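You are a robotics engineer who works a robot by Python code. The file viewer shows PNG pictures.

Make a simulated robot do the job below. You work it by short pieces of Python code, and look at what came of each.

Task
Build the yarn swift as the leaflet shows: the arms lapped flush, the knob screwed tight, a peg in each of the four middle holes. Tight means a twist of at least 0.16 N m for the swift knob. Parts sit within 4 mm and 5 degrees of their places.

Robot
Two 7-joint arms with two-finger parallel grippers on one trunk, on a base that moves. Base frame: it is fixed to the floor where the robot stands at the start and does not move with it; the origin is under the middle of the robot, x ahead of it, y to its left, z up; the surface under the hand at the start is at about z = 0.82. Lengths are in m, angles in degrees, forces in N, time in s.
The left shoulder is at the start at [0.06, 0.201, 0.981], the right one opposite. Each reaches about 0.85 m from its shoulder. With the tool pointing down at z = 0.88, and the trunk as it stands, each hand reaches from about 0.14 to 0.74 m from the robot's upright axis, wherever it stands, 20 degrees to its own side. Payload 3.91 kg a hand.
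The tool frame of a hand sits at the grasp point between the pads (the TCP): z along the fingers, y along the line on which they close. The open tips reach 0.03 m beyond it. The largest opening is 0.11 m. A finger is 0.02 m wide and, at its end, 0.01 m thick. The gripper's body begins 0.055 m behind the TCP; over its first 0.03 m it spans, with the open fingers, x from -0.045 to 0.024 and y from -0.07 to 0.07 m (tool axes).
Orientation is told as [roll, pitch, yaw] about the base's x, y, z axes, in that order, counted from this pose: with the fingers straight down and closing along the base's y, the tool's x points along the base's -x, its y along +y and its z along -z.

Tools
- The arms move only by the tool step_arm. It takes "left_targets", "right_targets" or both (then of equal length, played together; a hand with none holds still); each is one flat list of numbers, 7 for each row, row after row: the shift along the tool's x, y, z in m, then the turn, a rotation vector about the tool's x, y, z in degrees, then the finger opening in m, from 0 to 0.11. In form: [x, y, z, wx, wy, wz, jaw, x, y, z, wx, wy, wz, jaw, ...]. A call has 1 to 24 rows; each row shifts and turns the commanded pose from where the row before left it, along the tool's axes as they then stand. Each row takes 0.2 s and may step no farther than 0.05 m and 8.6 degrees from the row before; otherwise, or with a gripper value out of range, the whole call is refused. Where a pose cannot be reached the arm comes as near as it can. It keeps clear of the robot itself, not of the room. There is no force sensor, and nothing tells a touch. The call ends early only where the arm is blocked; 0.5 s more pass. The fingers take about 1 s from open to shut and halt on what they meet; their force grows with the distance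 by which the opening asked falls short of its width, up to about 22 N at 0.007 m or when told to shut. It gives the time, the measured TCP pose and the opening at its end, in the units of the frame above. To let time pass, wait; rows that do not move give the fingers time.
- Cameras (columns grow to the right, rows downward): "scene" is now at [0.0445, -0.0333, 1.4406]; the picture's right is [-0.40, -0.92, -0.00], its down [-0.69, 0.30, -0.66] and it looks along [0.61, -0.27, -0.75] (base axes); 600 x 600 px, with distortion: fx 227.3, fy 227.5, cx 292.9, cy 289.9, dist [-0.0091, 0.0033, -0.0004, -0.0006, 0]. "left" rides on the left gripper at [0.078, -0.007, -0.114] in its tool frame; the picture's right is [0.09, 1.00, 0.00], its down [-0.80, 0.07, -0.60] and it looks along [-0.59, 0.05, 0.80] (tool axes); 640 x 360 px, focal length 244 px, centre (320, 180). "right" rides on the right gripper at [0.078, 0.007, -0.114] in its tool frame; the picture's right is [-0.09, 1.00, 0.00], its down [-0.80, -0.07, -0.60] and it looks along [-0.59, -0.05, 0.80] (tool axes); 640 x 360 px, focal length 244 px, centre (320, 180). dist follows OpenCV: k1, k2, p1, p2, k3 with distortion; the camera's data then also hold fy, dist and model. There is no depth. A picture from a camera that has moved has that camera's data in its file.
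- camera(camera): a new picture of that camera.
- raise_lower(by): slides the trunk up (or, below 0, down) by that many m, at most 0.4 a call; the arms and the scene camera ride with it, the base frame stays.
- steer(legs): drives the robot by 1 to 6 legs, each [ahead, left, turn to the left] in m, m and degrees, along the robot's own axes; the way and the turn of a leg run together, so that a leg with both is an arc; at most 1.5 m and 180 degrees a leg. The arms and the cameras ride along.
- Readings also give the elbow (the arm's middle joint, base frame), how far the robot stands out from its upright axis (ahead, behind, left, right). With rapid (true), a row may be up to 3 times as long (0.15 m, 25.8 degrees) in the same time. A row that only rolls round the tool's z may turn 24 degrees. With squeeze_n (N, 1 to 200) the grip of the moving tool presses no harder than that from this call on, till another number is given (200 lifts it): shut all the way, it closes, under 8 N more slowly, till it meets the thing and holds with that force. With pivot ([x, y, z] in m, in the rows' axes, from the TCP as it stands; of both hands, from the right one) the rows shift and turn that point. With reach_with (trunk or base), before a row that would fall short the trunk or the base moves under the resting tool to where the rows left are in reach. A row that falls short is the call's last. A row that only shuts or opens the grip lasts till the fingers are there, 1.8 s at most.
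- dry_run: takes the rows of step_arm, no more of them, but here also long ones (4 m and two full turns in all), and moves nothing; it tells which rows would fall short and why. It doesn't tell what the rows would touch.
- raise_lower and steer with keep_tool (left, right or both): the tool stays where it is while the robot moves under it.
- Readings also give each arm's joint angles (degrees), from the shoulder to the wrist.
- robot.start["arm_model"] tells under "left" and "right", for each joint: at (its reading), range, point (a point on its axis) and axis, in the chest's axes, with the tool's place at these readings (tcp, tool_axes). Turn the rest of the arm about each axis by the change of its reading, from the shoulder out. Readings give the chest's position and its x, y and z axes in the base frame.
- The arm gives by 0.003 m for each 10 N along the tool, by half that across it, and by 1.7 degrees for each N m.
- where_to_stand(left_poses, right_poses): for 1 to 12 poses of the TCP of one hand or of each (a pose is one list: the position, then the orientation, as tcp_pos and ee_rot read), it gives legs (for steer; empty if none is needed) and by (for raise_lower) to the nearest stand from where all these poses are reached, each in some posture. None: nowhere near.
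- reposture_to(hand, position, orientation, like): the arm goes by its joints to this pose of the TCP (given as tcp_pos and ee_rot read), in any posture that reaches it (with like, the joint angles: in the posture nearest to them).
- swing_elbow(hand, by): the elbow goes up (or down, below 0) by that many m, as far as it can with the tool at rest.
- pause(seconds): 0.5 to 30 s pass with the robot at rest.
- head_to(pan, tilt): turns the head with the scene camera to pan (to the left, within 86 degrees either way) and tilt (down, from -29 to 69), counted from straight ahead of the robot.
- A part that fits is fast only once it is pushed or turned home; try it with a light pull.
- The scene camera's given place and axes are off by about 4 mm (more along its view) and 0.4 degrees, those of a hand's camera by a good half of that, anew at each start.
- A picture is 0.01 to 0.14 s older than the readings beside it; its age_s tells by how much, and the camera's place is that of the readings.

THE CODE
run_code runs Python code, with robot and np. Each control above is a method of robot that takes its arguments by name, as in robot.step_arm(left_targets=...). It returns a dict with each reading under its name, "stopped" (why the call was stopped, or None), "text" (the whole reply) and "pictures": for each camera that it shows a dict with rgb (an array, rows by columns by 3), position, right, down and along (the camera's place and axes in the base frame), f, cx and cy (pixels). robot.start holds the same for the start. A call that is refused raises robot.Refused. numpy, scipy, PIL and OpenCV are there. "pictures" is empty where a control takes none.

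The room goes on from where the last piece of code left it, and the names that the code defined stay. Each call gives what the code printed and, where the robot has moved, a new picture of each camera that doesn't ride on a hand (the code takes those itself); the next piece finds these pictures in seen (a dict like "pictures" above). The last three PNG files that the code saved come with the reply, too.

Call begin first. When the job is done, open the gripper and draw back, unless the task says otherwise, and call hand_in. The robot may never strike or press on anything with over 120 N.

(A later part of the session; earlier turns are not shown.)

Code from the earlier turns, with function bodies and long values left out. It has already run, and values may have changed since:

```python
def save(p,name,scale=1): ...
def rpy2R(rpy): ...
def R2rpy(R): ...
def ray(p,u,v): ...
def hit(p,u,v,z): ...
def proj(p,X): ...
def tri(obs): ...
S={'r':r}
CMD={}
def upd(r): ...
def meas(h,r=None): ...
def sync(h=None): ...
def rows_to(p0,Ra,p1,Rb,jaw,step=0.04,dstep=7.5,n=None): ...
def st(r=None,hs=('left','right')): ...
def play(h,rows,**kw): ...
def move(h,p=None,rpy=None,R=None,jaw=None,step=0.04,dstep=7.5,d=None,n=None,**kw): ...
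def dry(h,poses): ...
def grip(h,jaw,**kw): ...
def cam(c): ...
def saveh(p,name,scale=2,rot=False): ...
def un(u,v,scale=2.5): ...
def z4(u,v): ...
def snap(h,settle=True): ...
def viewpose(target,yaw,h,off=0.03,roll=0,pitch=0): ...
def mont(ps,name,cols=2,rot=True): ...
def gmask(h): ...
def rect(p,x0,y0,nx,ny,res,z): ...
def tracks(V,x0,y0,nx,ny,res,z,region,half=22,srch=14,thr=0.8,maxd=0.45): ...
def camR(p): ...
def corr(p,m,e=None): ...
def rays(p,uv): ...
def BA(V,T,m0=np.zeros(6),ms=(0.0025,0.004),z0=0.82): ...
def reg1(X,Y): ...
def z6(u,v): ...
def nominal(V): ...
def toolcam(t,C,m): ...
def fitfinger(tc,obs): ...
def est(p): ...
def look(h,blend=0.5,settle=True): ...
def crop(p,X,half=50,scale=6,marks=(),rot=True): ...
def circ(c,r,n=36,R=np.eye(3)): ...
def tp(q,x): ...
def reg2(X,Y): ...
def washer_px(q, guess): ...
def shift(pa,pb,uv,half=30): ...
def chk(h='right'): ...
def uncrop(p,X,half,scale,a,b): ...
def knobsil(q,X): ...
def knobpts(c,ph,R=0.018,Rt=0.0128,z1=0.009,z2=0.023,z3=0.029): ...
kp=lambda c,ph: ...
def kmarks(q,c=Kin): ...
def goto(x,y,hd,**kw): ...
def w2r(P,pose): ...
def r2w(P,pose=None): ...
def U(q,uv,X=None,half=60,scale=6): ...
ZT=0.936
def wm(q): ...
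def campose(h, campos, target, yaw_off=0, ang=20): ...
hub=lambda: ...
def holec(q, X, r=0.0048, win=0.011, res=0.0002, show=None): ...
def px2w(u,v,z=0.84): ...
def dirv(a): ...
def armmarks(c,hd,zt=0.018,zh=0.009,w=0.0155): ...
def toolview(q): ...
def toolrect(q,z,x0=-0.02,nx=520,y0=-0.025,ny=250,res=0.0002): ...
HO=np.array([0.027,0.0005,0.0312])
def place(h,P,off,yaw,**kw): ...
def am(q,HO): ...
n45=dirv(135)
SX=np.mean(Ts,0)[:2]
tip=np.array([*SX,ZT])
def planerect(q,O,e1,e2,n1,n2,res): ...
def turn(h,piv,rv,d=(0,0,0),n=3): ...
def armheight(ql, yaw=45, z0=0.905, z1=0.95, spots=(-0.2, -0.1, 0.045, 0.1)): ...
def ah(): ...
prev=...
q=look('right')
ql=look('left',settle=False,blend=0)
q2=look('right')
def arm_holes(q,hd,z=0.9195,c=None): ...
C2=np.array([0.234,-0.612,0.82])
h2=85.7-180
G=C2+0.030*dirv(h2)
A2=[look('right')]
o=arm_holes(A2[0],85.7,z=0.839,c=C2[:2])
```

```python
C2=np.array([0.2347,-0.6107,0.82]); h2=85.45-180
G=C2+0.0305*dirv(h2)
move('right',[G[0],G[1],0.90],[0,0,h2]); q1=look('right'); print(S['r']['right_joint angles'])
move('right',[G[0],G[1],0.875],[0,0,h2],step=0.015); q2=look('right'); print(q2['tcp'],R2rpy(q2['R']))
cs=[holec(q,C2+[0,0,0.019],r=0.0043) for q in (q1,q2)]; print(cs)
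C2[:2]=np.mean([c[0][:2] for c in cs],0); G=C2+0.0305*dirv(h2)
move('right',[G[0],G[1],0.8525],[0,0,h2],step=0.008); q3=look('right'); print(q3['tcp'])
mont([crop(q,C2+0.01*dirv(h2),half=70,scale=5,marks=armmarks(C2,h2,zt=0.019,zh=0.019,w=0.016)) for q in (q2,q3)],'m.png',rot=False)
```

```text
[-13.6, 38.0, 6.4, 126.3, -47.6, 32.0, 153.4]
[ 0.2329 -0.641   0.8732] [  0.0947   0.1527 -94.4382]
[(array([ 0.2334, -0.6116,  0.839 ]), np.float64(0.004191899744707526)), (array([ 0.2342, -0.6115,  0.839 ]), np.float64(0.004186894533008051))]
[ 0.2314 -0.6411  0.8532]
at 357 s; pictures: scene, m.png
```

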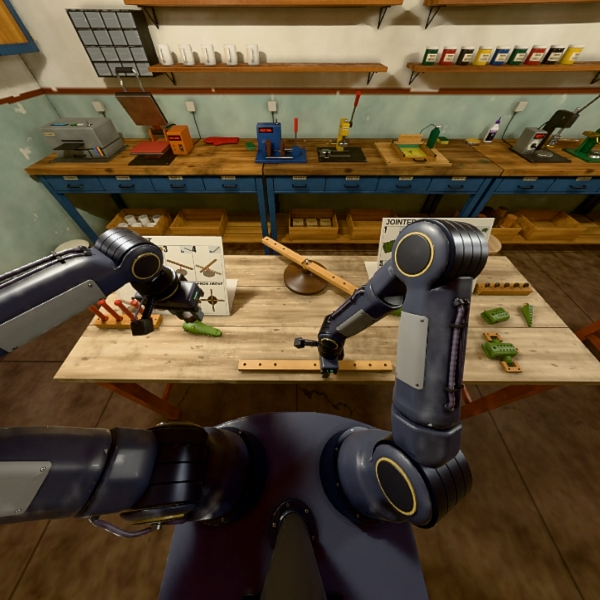

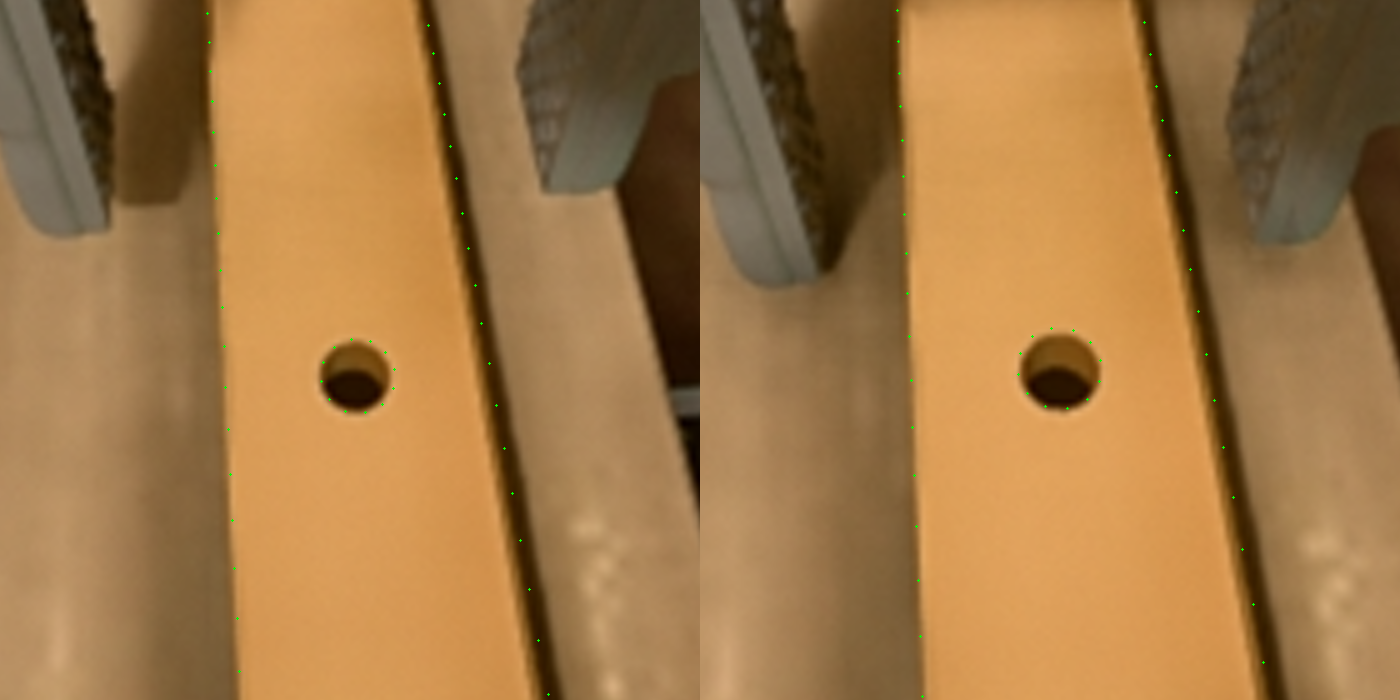

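```python
move('right',[G[0]+0.0003,G[1],0.852])
grip('right',0.038); grip('right',0.0); g1=look('right',blend=0); print(g1['open'],g1['tcp'])
zt2=g1['tcp'][2]-0.839
hh=holec(toolview(g1),np.array([0.0305,0,zt2]),r=0.0043,win=0.008); print(hh)
move('right',d=[0,0,0.015],step=0.005); chk()
move('right',d=[0.02,0,0.10],step=0.012); chk()
move('right',[0.33,-0.64,1.005],[0,0,-80],step=0.02,dstep=4); g2=look('right'); chk()
save(np.vstack([toolrect(q,zt2) for q in (g1,g2)]),'m.png',2)
```

```text
0.0315 [ 0.2306 -0.6416  0.8521]
(array([0.0304, 0.0001, 0.0131]), np.float64(0.004227775926595049))
right open 0.0315 [0.2328, -0.6419, 0.8679]
right open 0.0315 [0.2519, -0.6425, 0.9672]
right open 0.0315 [0.3322, -0.6398, 1.005]
at 366 s; pictures: scene, m.png
```

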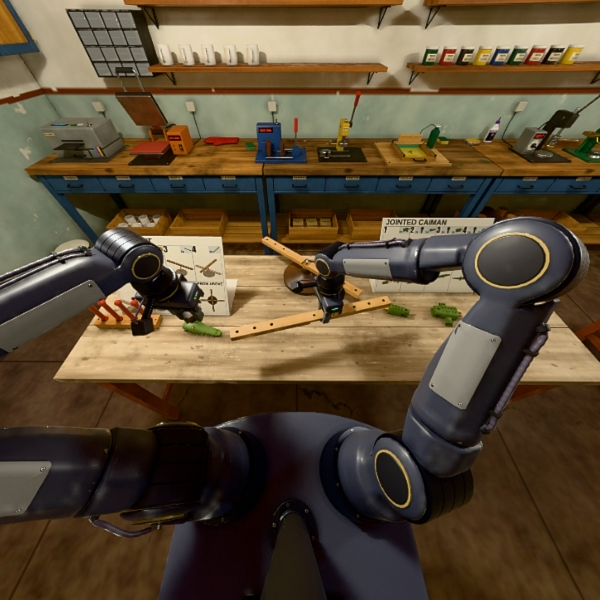

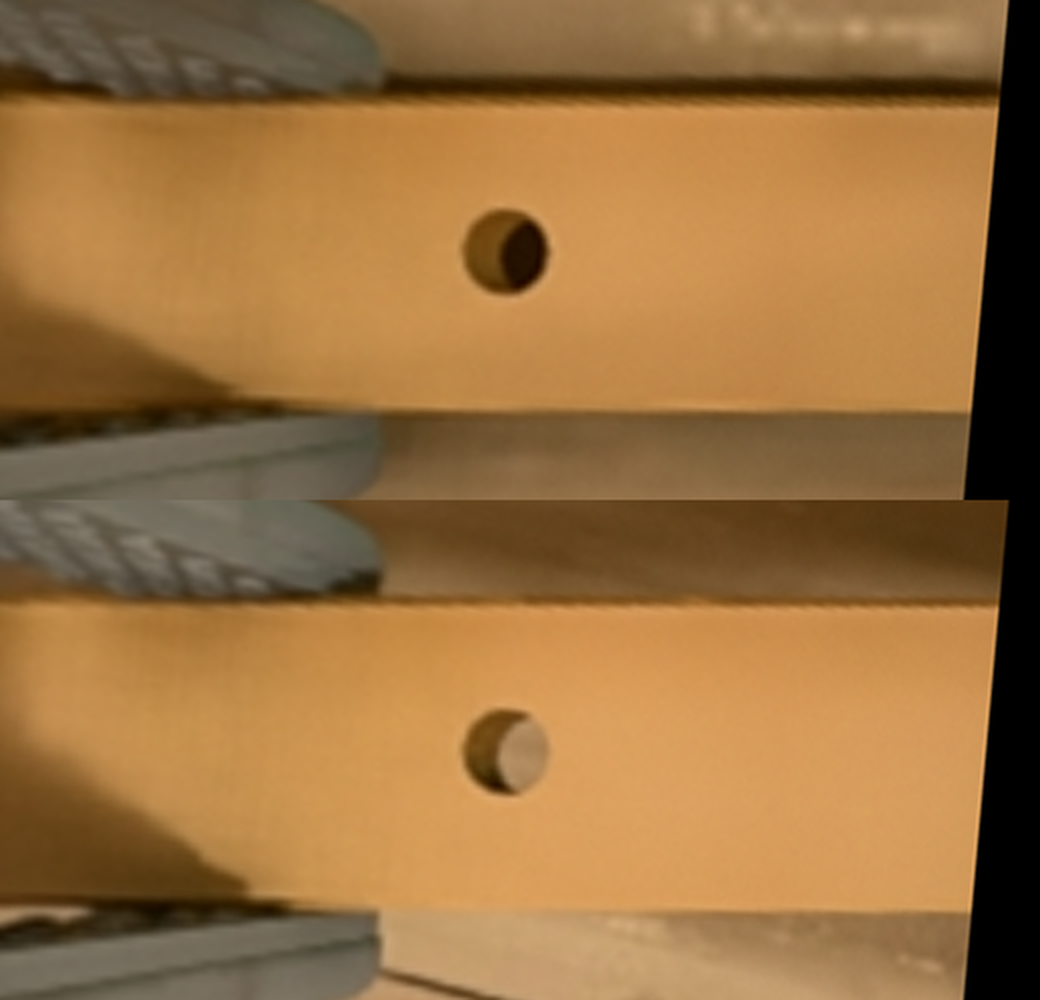

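```python
HO2=np.array([0.0305,0.0002,0.032])
r=goto(-0.012,-0.53,-4.2)
move('right',[0.50,-0.64,1.005],[0,0,-55],step=0.02,dstep=4); look('right'); chk()
y2=-44.8
place('right',np.array([SX[0],SX[1],ZT+0.025])-0.038*dirv(45)-0.012*dirv(y2),HO2,y2,step=0.02,dstep=4); B=[look('right')]
move('right',d=0.074*dirv(45),step=0.015); B.append(look('right')); chk(); print(S['r']['right_joint angles'])
mont([crop(q,tip-[0,0,0.012],half=36,scale=10,marks=[(circ(tip,0.0035,8),(255,0,0))]) for q in B],'m.png',cols=2,rot=False)
for q in B:
    o=arm_holes(q,45.2); print([(s,P[:2].round(4).tolist(),round(r_*2000,1)) for s,P,r_ in o])
mont(B,'r.png')
```

```text
None [-0.0133, -0.5337, -4.2] 0.0346 0.0315
right open 0.0315 [0.5017, -0.6394, 1.0069]
right open 0.0315 [0.6681, -0.6195, 0.9917]
[-16.1, 86.2, 20.9, 2.5, -40.1, 96.7, 55.9]
[(-0.23, [0.4733, -0.7875], np.float64(9.3)), (-0.18, [0.508, -0.7526], np.float64(9.4)), (-0.13, [0.5426, -0.7176], np.float64(9.4)), (0.13, [0.7241, -0.535], np.float64(9.1))]
[(-0.18, [0.5083, -0.7518], np.float64(9.4)), (-0.13, [0.5431, -0.7169], np.float64(9.3)), (0.13, [0.7248, -0.5344], np.float64(9.2)), (0.18, [0.76, -0.4992], np.float64(9.2)), (0.23, [0.795, -0.4638], np.float64(9.2))]
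at 374 s; pictures: scene, m.png, r.png
```

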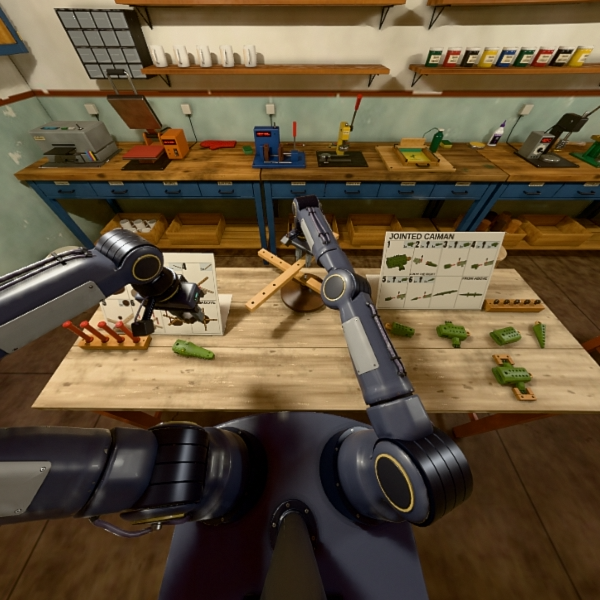

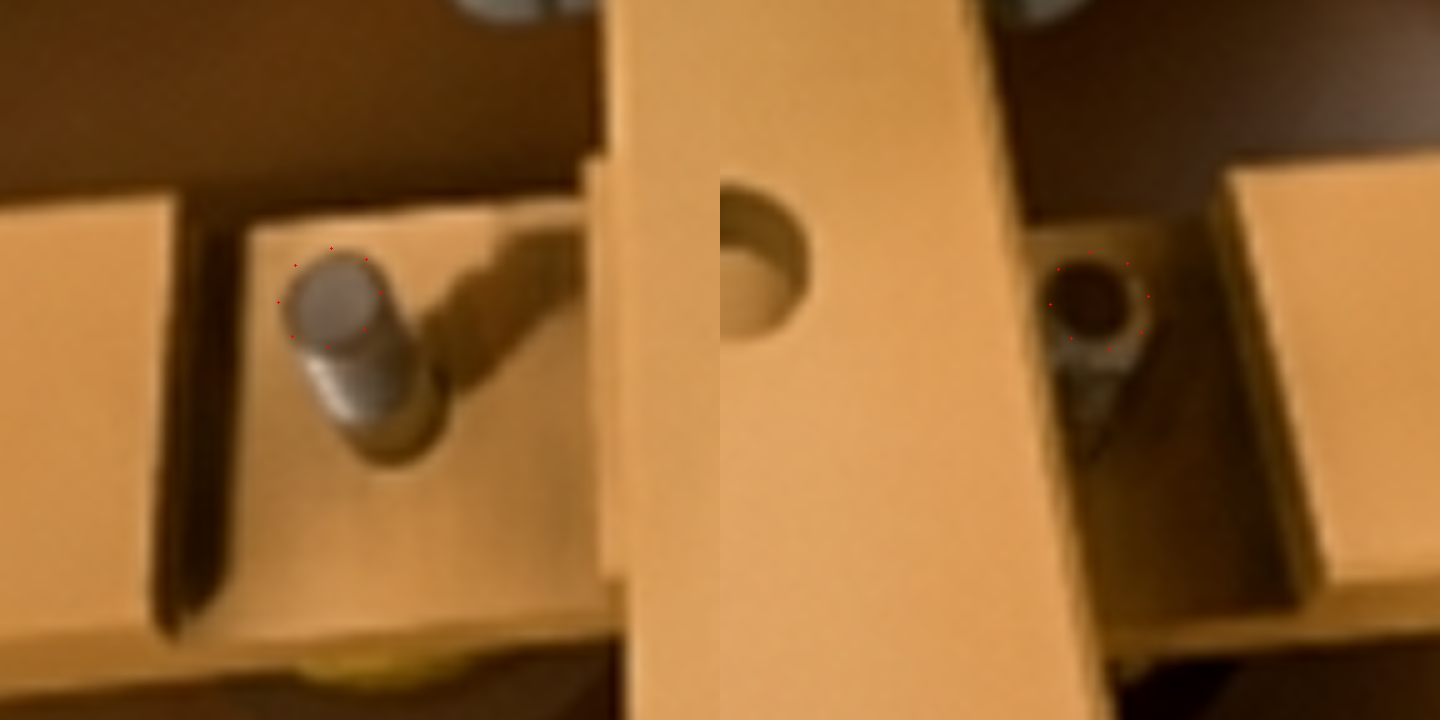

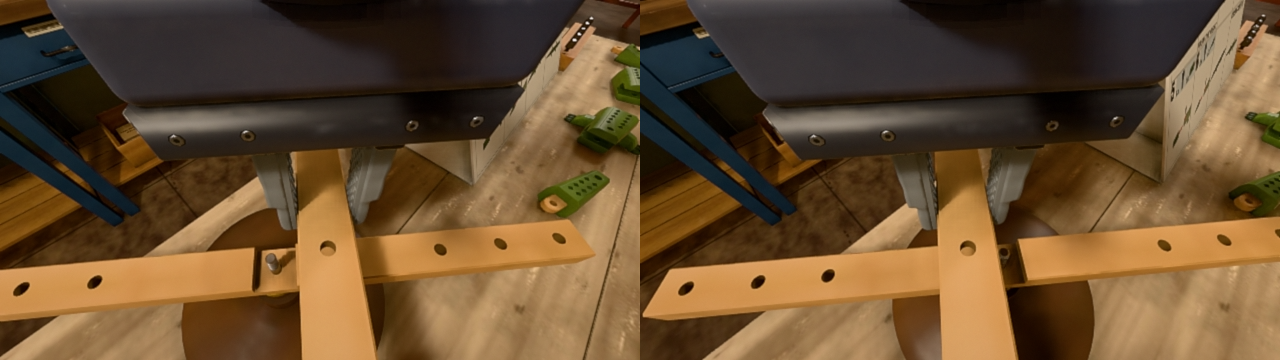

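```python
def rel(q,HO,hd=45.2):
    o=arm_holes(q,hd); s=np.array([x[0] for x in o]); P=np.array([x[1] for x in o])
    sp={0.13:0.1289,0.18:0.1785,0.23:0.2281}; s=np.array([np.sign(x)*sp[abs(x)] for x in s])
    Am=np.c_[np.ones(len(s)),s]; co=np.linalg.lstsq(Am,P[:,:2],rcond=None)[0]
    c=co[0]; hd=np.degrees(np.arctan2(co[1][1],co[1][0])); sc_=np.linalg.norm(co[1])
    # correct for the height error that the scale shows
    cp=q['position']; c=cp[:2]+(c-cp[:2])/sc_; zt=cp[2]+(0.9195-cp[2])/sc_
    H=tp(q,HO)
    print('n',len(s),'centre',c,'hd',round(hd,2),'ztop',round(zt,4),'| hole-centre mm',((H[:2]-c)*1000).round(2),'gap',round((H[2]-zt)*1000,1),'yaw err',round(R2rpy(q['R'])[2]+90-hd,2),'rp',R2rpy(q['R'])[:2].round(2))
    return H[:2]-c, R2rpy(q['R'])[2]+90-hd, H[2]-zt
place('right',[SX[0],SX[1],ZT+0.015],HO2,y2,step=0.015); look('right')
P,Rr=campose('left',[0.37,-0.61,0.965],[SX[0],SX[1],0.925],ang=10); print(P,R2rpy(Rr))
dry('left',[([0.40,-0.45,1.08],[0,-45,-15]),(P,Rr)])
place('right',[SX[0],SX[1],0.932],HO2,y2,step=0.005); q=look('right'); e,ey,gap=rel(q,HO2)
print(S['r']['right_joint angles'],S['r']['right_elbow'])
save(crop(q,tp(q,HO2),half=40,scale=10,marks=[(circ(tip,0.0035,8),(255,0,0)),(circ(tp(q,[0.0305,0.0002,0.0225]),0.0042,12),(0,255,0))]),'m.png')
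```

```text
[ 0.503  -0.6106  1.003 ] [ -0.     -71.3933  -3.4551]
every row is in reach
n 4 centre [ 0.6339 -0.6262] hd 45.16 ztop 0.9182 | hole-centre mm [-2.28 -0.92] gap 14.4 yaw err 0.22 rp [ 0.24 -0.11]
[-8.7, 75.1, 20.6, 29.9, -39.4, 83.5, 62.6] [0.3538, -0.7443, 1.2048]
at 378 s; pictures: scene, m.png
```

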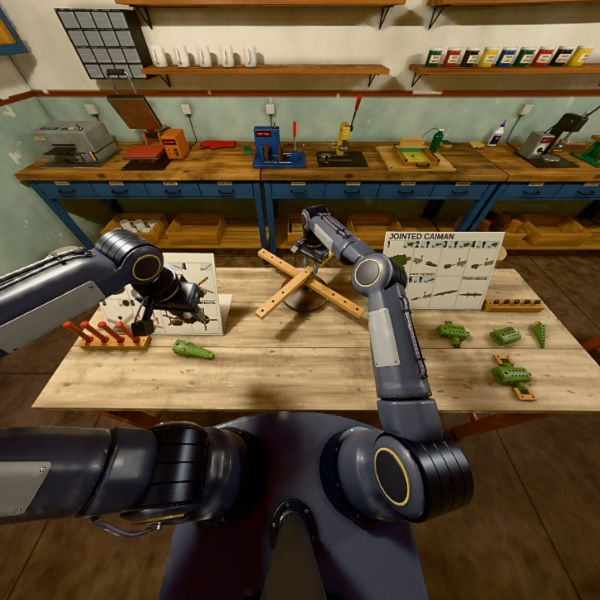

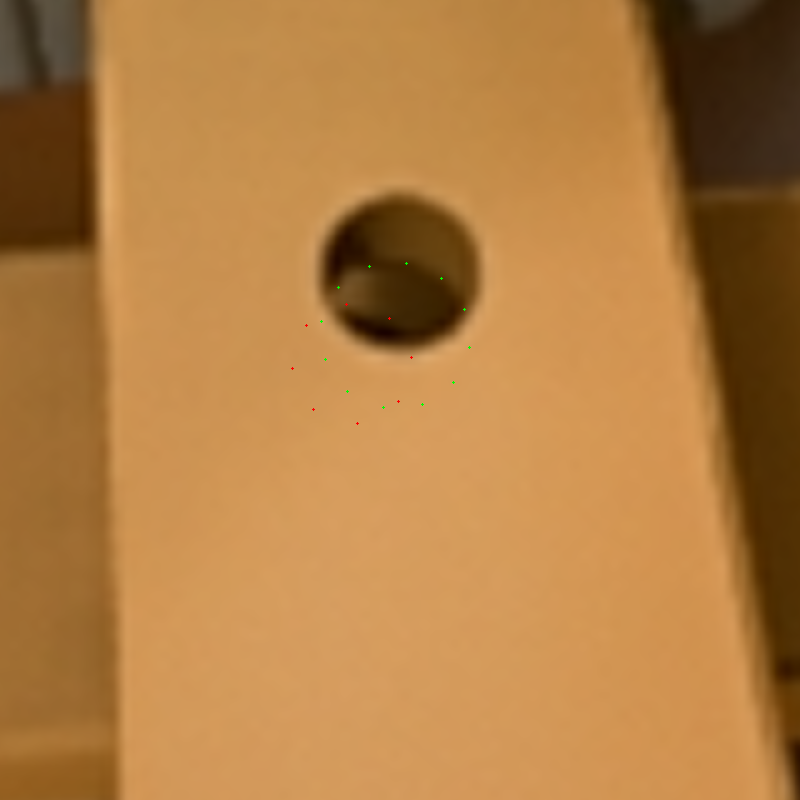

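```python
HO2=np.array([0.0302,0.0002,0.032])
move('left',[0.40,-0.45,1.08],[0,-45,-15],step=0.03); move('left',[0.47,-0.59,1.02],R=Rr,step=0.03); move('left',P-[0.015,0,0],R=Rr,step=0.02); chk('left')
for k in range(3):
    q=look('right',blend=0); e,ey,gap=rel(q,HO2)
    if np.linalg.norm(e)<0.0003 and abs(ey)<0.15: break
    turn('right',HO2,[0,0,ey*0.8],d=[-e[0],-e[1],0],n=1)
q=look('right',blend=0); e,ey,gap=rel(q,HO2)
ql=look('left')
mont([crop(q,tp(q,HO2),half=36,scale=10,marks=[(circ(tip,0.0035,8),(255,0,0)),(circ(tp(q,[0.0302,0.0002,0.0225]),0.0042,12),(0,255,0))]),crop(ql,tip-[0,0,0.012],half=60,scale=6)],'m.png',rot=False)
saveh(ql,'l.png',2,rot=True)
```

```text
left open 0.0346 [0.4886, -0.6128, 1.0013]
n 3 centre [ 0.6346 -0.6262] hd 45.17 ztop 0.9189 | hole-centre mm [-2.53 -2.48] gap 14.1 yaw err 0.21 rp [ 0.29 -0.14]
n 4 centre [ 0.6342 -0.6262] hd 45.13 ztop 0.9188 | hole-centre mm [ 0.49 -0.01] gap 15.1 yaw err -0.07 rp [0.11 0.11]
n 4 centre [ 0.6347 -0.6264] hd 45.19 ztop 0.9181 | hole-centre mm [-0.45  1.77] gap 14.5 yaw err -0.07 rp [0.09 0.09]
n 4 centre [ 0.6337 -0.6264] hd 45.21 ztop 0.9189 | hole-centre mm [0.19 0.33] gap 14.9 yaw err -0.09 rp [0.04 0.11]
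at 387 s; pictures: scene, m.png, l.png
```

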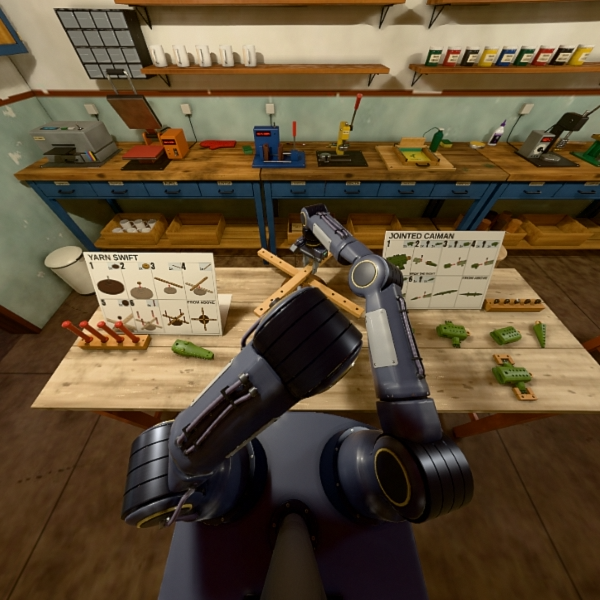

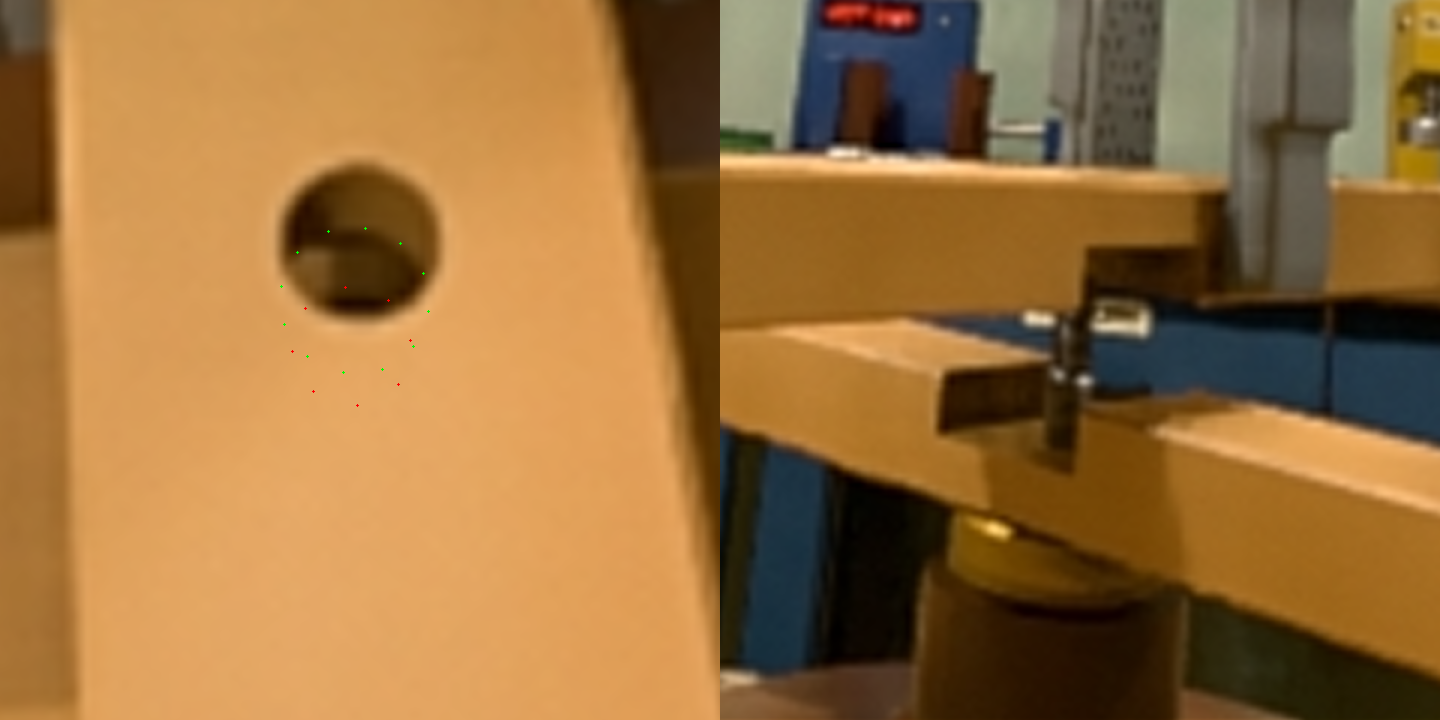

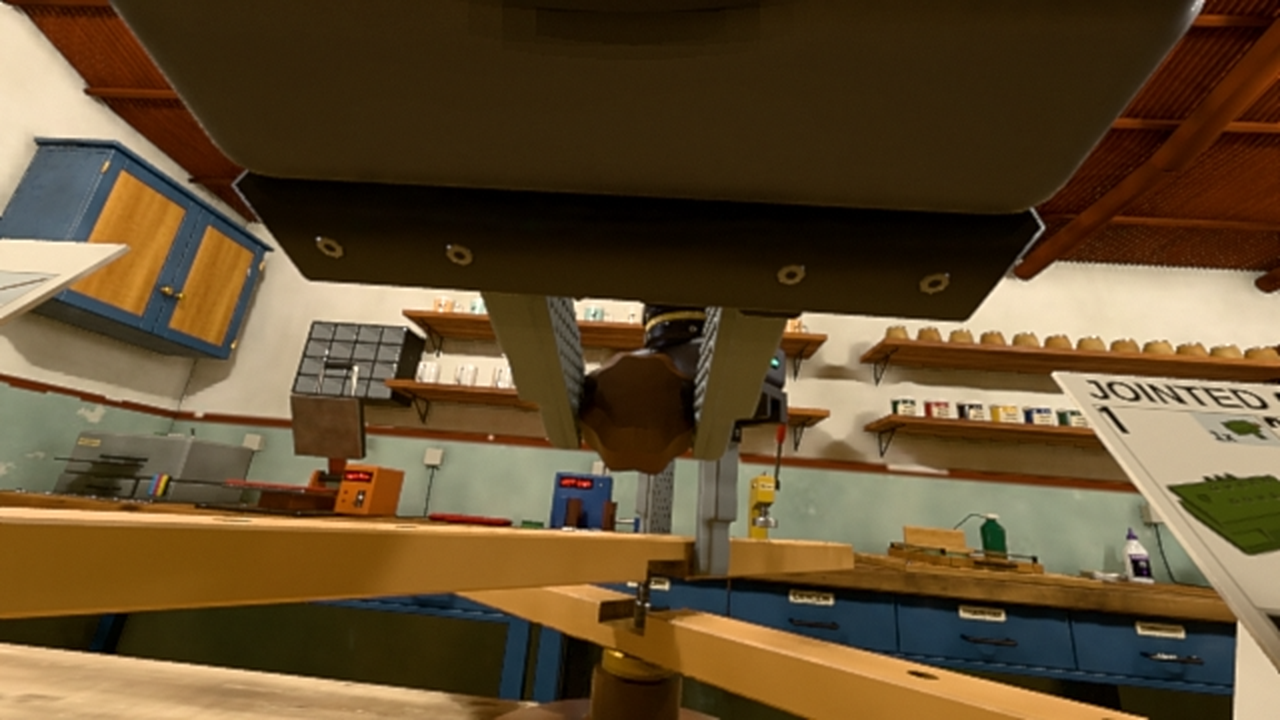

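```python
Q=[]
for dz in [0.003,0.002,0.002,0.002,0.002]:
    move('right',d=[-0.5*e[0],-0.5*e[1],-dz],n=2); q=look('right',blend=0); Q.append(q); e,ey,g_=rel(q,HO2)
    print('   cmd z',CMD['right'][0][2].round(4),'tcp',q['tcp'][2].round(4))
    if q['tcp'][2]-CMD['right'][0][2]>0.003: break
ql=look('left',settle=False)
mont([crop(q,tp(q,HO2),half=24,scale=10) for q in Q]+[crop(ql,tip-[0,0,0.012],half=40,scale=6)],'m.png',cols=3,rot=False)
```

```text
n 3 centre [ 0.634  -0.6267] hd 45.2 ztop 0.9187 | hole-centre mm [ 0.56 -0.04] gap 11.5 yaw err -0.09 rp [0.04 0.13]
   cmd z 0.9613 tcp 0.9622
n 3 centre [ 0.6341 -0.6266] hd 45.17 ztop 0.9186 | hole-centre mm [-0.26  0.03] gap 9.4 yaw err -0.08 rp [0.06 0.11]
   cmd z 0.9593 tcp 0.96
n 3 centre [ 0.6344 -0.6255] hd 45.18 ztop 0.919 | hole-centre mm [-0.68 -0.06] gap 7.1 yaw err -0.07 rp [0.09 0.14]
   cmd z 0.9573 tcp 0.9581
n 3 centre [ 0.6347 -0.6252] hd 45.2 ztop 0.9188 | hole-centre mm [1.06 0.2 ] gap 5.7 yaw err -0.08 rp [0.07 0.12]
   cmd z 0.9553 tcp 0.9564
n 3 centre [ 0.6345 -0.6271] hd 45.16 ztop 0.9186 | hole-centre mm [ 0.54 -0.35] gap 4.3 yaw err -0.06 rp [0.12 0.12]
   cmd z 0.9533 tcp 0.9548
at 393 s; pictures: scene, m.png
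```

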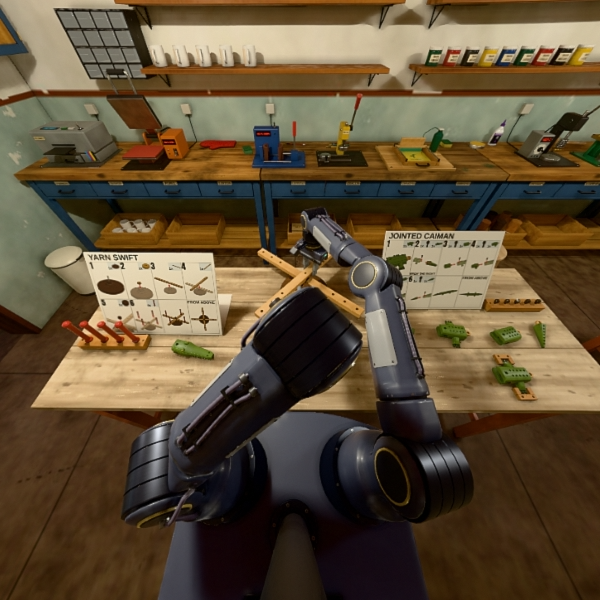

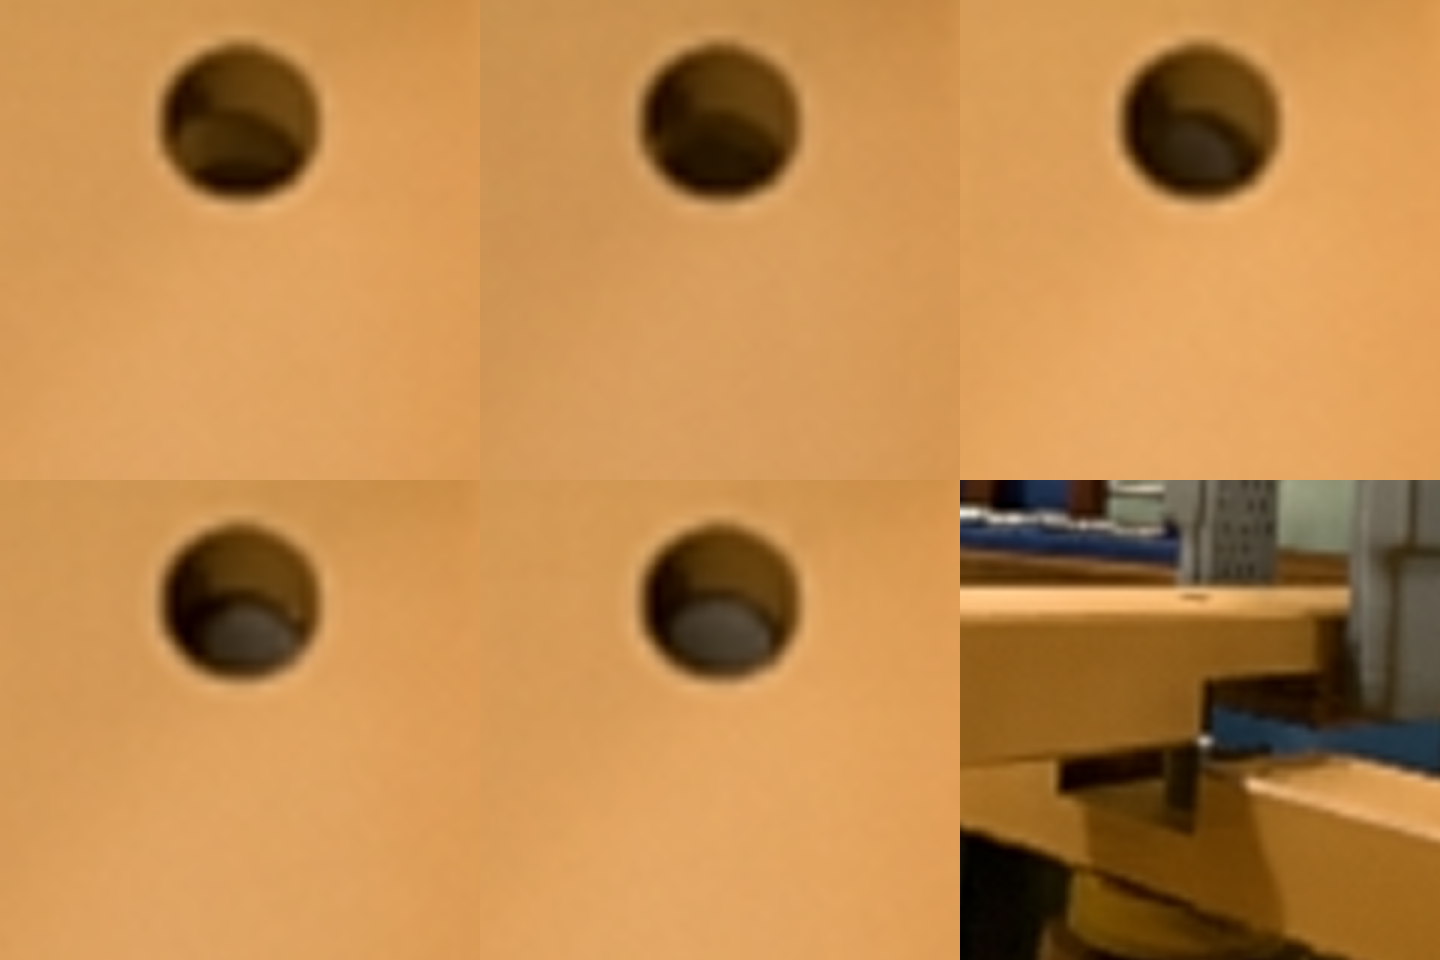

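```python
Q=[]; zc0=CMD['right'][0][2]-g_   # commanded height at gap 0
for k in range(8):
    move('right',d=[-0.4*e[0],-0.4*e[1],-0.0015],n=2); q=look('right',blend=0); Q.append(q); e,ey,g_=rel(q,HO2)
    lag=g_-(CMD['right'][0][2]-zc0); print('   lag mm',round(lag*1000,1),q['open'])
    if lag>0.0018: break
ql=look('left',settle=False)
mont([crop(q,tp(q,HO2),half=60,scale=6),crop(ql,tip-[0,0,0.02],half=36,scale=10)],'m.png',cols=2,rot=False)
```

```text
n 3 centre [ 0.6343 -0.6266] hd 45.17 ztop 0.9185 | hole-centre mm [-0.17 -0.02] gap 2.7 yaw err -0.08 rp [0.06 0.1 ]
   lag mm -0.1 0.0315
n 3 centre [ 0.6335 -0.6263] hd 45.2 ztop 0.9185 | hole-centre mm [ 0.07 -0.37] gap 1.0 yaw err -0.07 rp [0.03 0.15]
   lag mm -0.2 0.0315
n 3 centre [ 0.6341 -0.6258] hd 45.2 ztop 0.9181 | hole-centre mm [-0.43 -0.37] gap -0.8 yaw err -0.12 rp [0.1  0.11]
   lag mm -0.6 0.0315
n 3 centre [ 0.6336 -0.6265] hd 45.18 ztop 0.9187 | hole-centre mm [-0.24 -0.06] gap -2.8 yaw err -0.07 rp [0.07 0.1 ]
   lag mm -1.1 0.0315
n 2 centre [ 0.6337 -0.6266] hd 45.2 ztop 0.9185 | hole-centre mm [-0.07  0.1 ] gap -4.3 yaw err -0.09 rp [0.07 0.12]
   lag mm -1.1 0.0315
n 2 centre [ 0.6341 -0.627 ] hd 45.19 ztop 0.9179 | hole-centre mm [-0.45  0.62] gap -4.9 yaw err -0.1 rp [0.04 0.13]
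   lag mm -0.2 0.0315
n 2 centre [ 0.6336 -0.6258] hd 45.24 ztop 0.9182 | hole-centre mm [ 0.28 -0.11] gap -6.7 yaw err -0.09 rp [0.07 0.16]
   lag mm -0.5 0.0315
n 2 centre [ 0.6334 -0.6257] hd 45.25 ztop 0.9187 | hole-centre mm [-0.03  0.35] gap -8.3 yaw err -0.13 rp [0.06 0.16]
   lag mm -0.6 0.0315
at 402 s; pictures: scene, m.png
```

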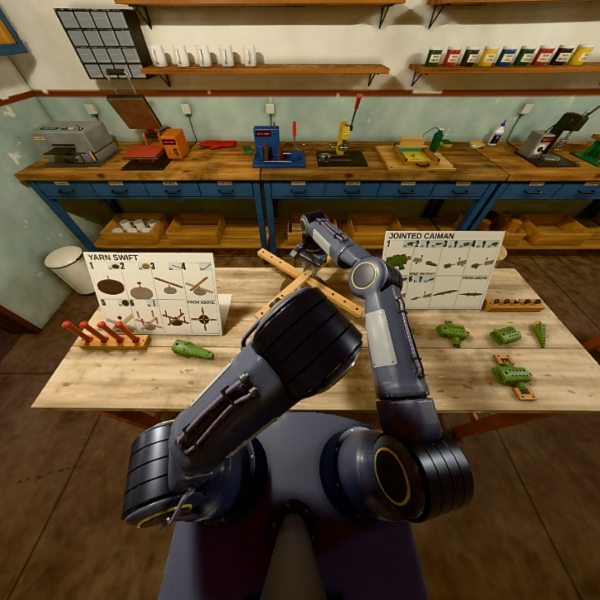

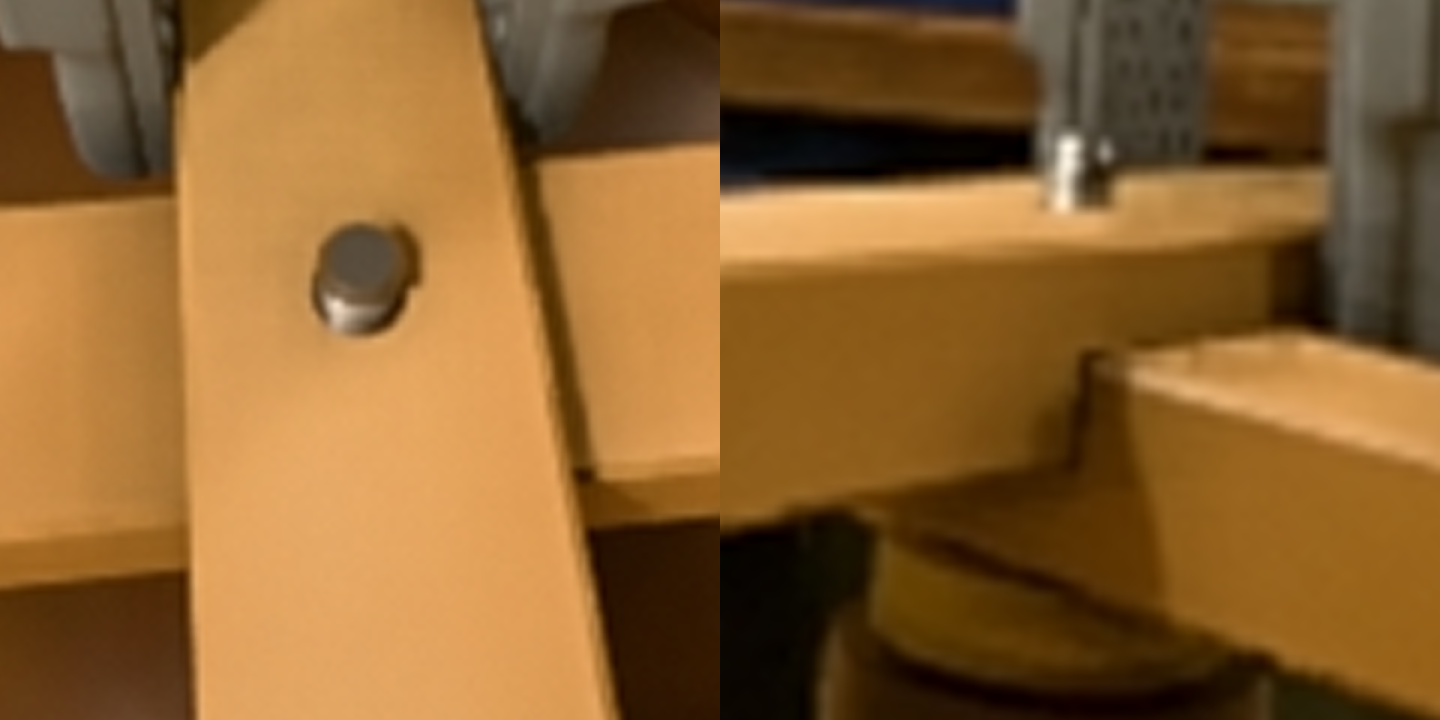

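```python
for k in range(9):
    move('right',d=[-0.3*e[0],-0.3*e[1],-0.0015],n=2); q=look('right',blend=0); e,ey,g_=rel(q,HO2)
    lag=g_-(CMD['right'][0][2]-zc0); print('   lag mm',round(lag*1000,1),q['open'],q['tcp'][2].round(4))
    if lag>0.0016: break
ql=look('left',settle=False)
mont([crop(q,tp(q,HO2),half=60,scale=6),crop(ql,tip-[0,0,0.02],half=36,scale=10)],'m.png',cols=2,rot=False)
```

```text
n 2 centre [ 0.6338 -0.626 ] hd 45.27 ztop 0.9187 | hole-centre mm [-0.21 -0.26] gap -9.1 yaw err -0.12 rp [0.07 0.13]
   lag mm 0.1 0.0315 0.9416
n 2 centre [ 0.6343 -0.6252] hd 44.96 ztop 0.9189 | hole-centre mm [-0.17  0.1 ] gap -11.1 yaw err 0.13 rp [0.1  0.03]
   lag mm -0.4 0.0315 0.9398
n 2 centre [ 0.6343 -0.6253] hd 44.99 ztop 0.9186 | hole-centre mm [-0.43 -0.35] gap -12.8 yaw err 0.11 rp [0.07 0.14]
   lag mm -0.6 0.0315 0.9377
n 2 centre [ 0.634  -0.6258] hd 45.0 ztop 0.9179 | hole-centre mm [-0.04  0.08] gap -14.7 yaw err 0.12 rp [0.06 0.14]
   lag mm -1.0 0.0315 0.9351
n 2 centre [ 0.6338 -0.6256] hd 45.03 ztop 0.9182 | hole-centre mm [ 0.3  -0.26] gap -16.2 yaw err 0.11 rp [0.07 0.09]
   lag mm -1.0 0.0315 0.9339
n 2 centre [ 0.6345 -0.6252] hd 45.04 ztop 0.9191 | hole-centre mm [-0.14 -0.64] gap -17.8 yaw err 0.1 rp [0.08 0.12]
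   lag mm -1.1 0.0315 0.9332
n 2 centre [ 0.634  -0.6246] hd 45.04 ztop 0.919 | hole-centre mm [-0.41 -0.17] gap -18.5 yaw err 0.07 rp [0.04 0.11]
   lag mm -0.3 0.0315 0.9325
n 2 centre [ 0.6333 -0.6252] hd 45.08 ztop 0.9188 | hole-centre mm [-0.27  0.01] gap -18.5 yaw err 0.11 rp [-0.06  0.21]
   lag mm 1.2 0.0315 0.9321
n 2 centre [ 0.6334 -0.6251] hd 45.08 ztop 0.9187 | hole-centre mm [-0.3  -0.02] gap -18.5 yaw err 0.11 rp [-0.    0.23]
   lag mm 2.7 0.0315 0.9321
at 413 s; pictures: scene, m.png
```

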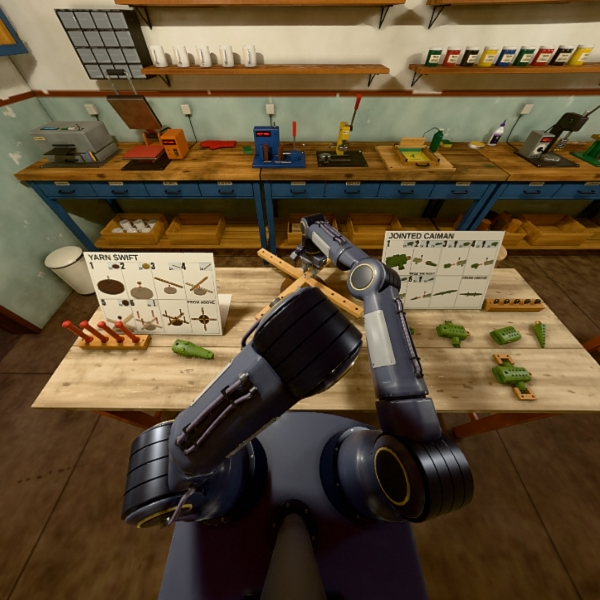

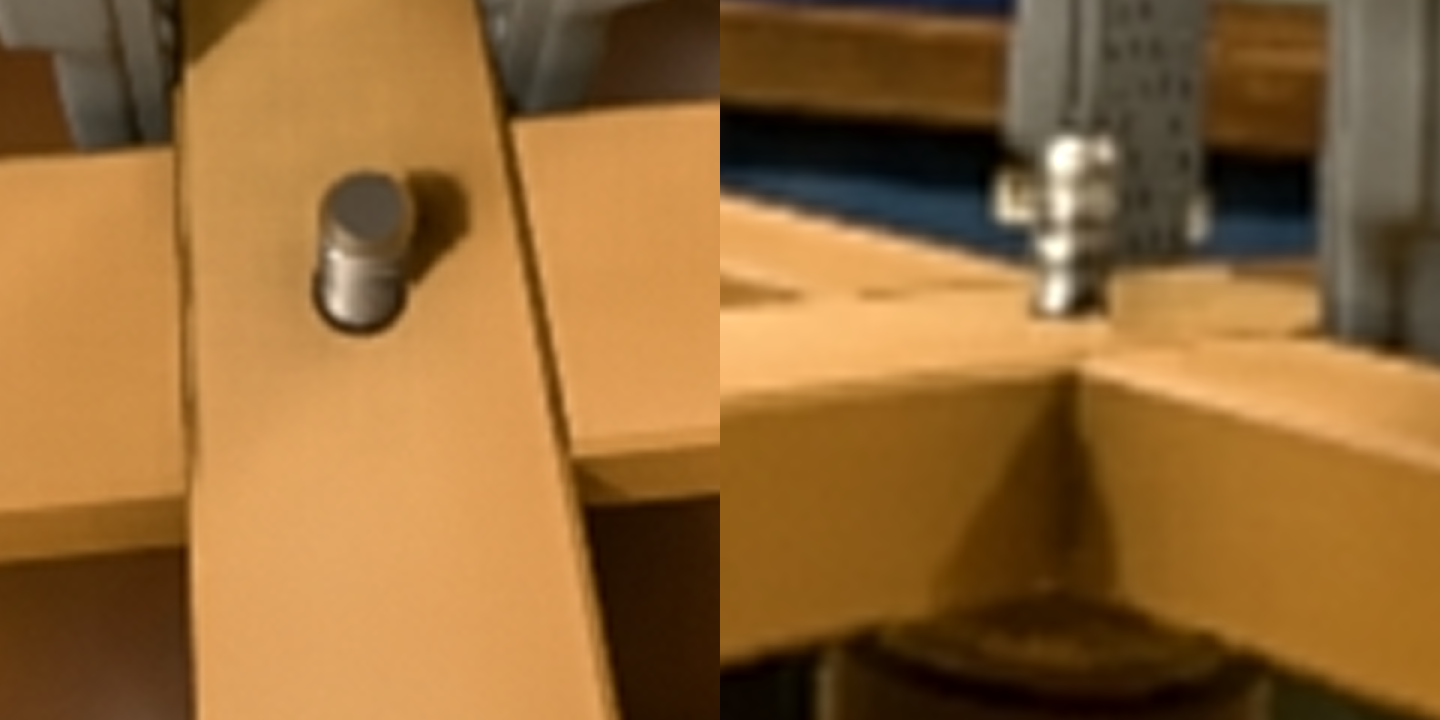

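```python
move('right',d=[0,0,0.0025]); grip('right',0.036); grip('right',0.05)
move('right',d=[0,0,0.05],step=0.012); q=look('right'); ql=look('left',settle=False)
mont([crop(q,tip-[0,0,0.015],half=60,scale=6),crop(ql,tip-[0,0,0.02],half=36,scale=10)],'m.png',cols=2,rot=False)
move('right',[0.62,-0.70,1.06],[0,0,-30]); move('right',[0.45,-0.85,1.10],[0,0,10]); st(); print(S['r']['left_elbow'])
```

```text
left [0.4886, -0.613, 1.0018] [0.4, -71.1, -4.1] open 0.0346 q [110.0, -63.7, 145.5, 114.7, -125.3, 43.4, 172.0] | cmd-meas mm [0.1 1.2 0.5]
right [0.4507, -0.8527, 1.0994] [0.3, -0.1, 9.9] open 0.0492 q [22.0, 24.1, 29.3, 86.0, -32.4, 76.8, -0.4] | cmd-meas mm [-0.7  2.7  0.6]
[0.1468, -0.5602, 1.3433]
at 419 s; pictures: scene, m.png
```

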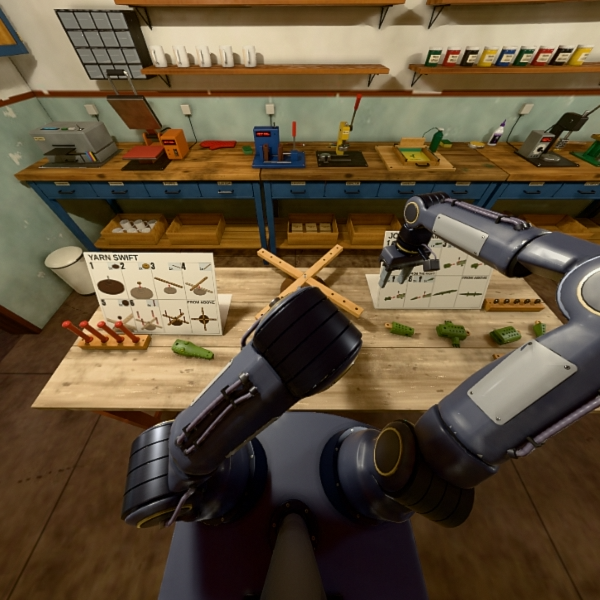

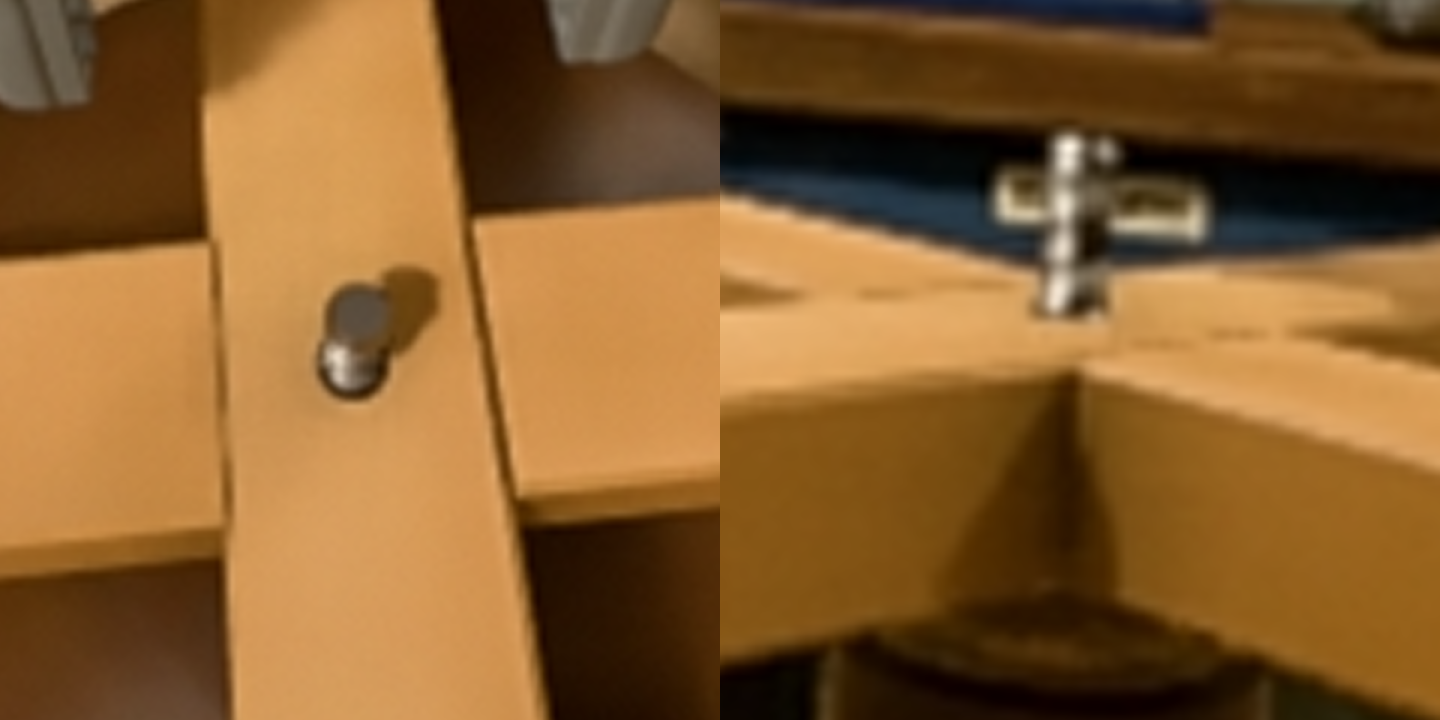

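```python
move('left',[0.44,-0.50,1.10],[0,-45,-10],step=0.03); move('left',[0.37,-0.36,1.16],[0,-5,-5],step=0.03); st(hs=['left']); chk('left')
r=goto(-0.14,-0.59,-4.2)
Pl=r2w([0.36,0.20,1.16])
r=upd(robot.reposture_to(hand='left',position=[float(x) for x in Pl],orientation=[0,0,-4],like=[-41,-1,-20,104,-19,84,24])); sync(); st(); chk('left')
k3=look('left'); save(crop(k3,tp(k3,[0,0,0.02]),half=50,scale=6,marks=[(kmarks(k3),(0,255,0))]),'m.png')
```

```text
left [0.3701, -0.3701, 1.1479] [0.1, -7.9, -4.2] open 0.0346 q [92.6, -48.0, 70.4, 110.0, -149.1, -73.4, 150.3] | cmd-meas mm [-0.1 10.1 12.1]
left open 0.0346 [0.3701, -0.3701, 1.1479]
None [-0.1433, -0.5864, -4.3] 0.0346 0.0492
Traceback (most recent call last):
  File "code78", line 5, in <module>
    r=upd(robot.reposture_to(hand='left',position=[float(x) for x in Pl],orientation=[0,0,-4],like=[-41,-1,-20,104,-19,84,24])); sync(); st(); chk('left')
          ~~~~~~~~~~~~~~~~~~^^^^^^^^^^^^^^^^^^^^^^^^^^^^^^^^^^^^^^^^^^^^^^^^^^^^^^^^^^^^^^^^^^^^^^^^^^^^^^^^^^^^^^^^^^^^^^^^^^
Refused: it found no way there; nothing moved
at 426 s; pictures: scene
```

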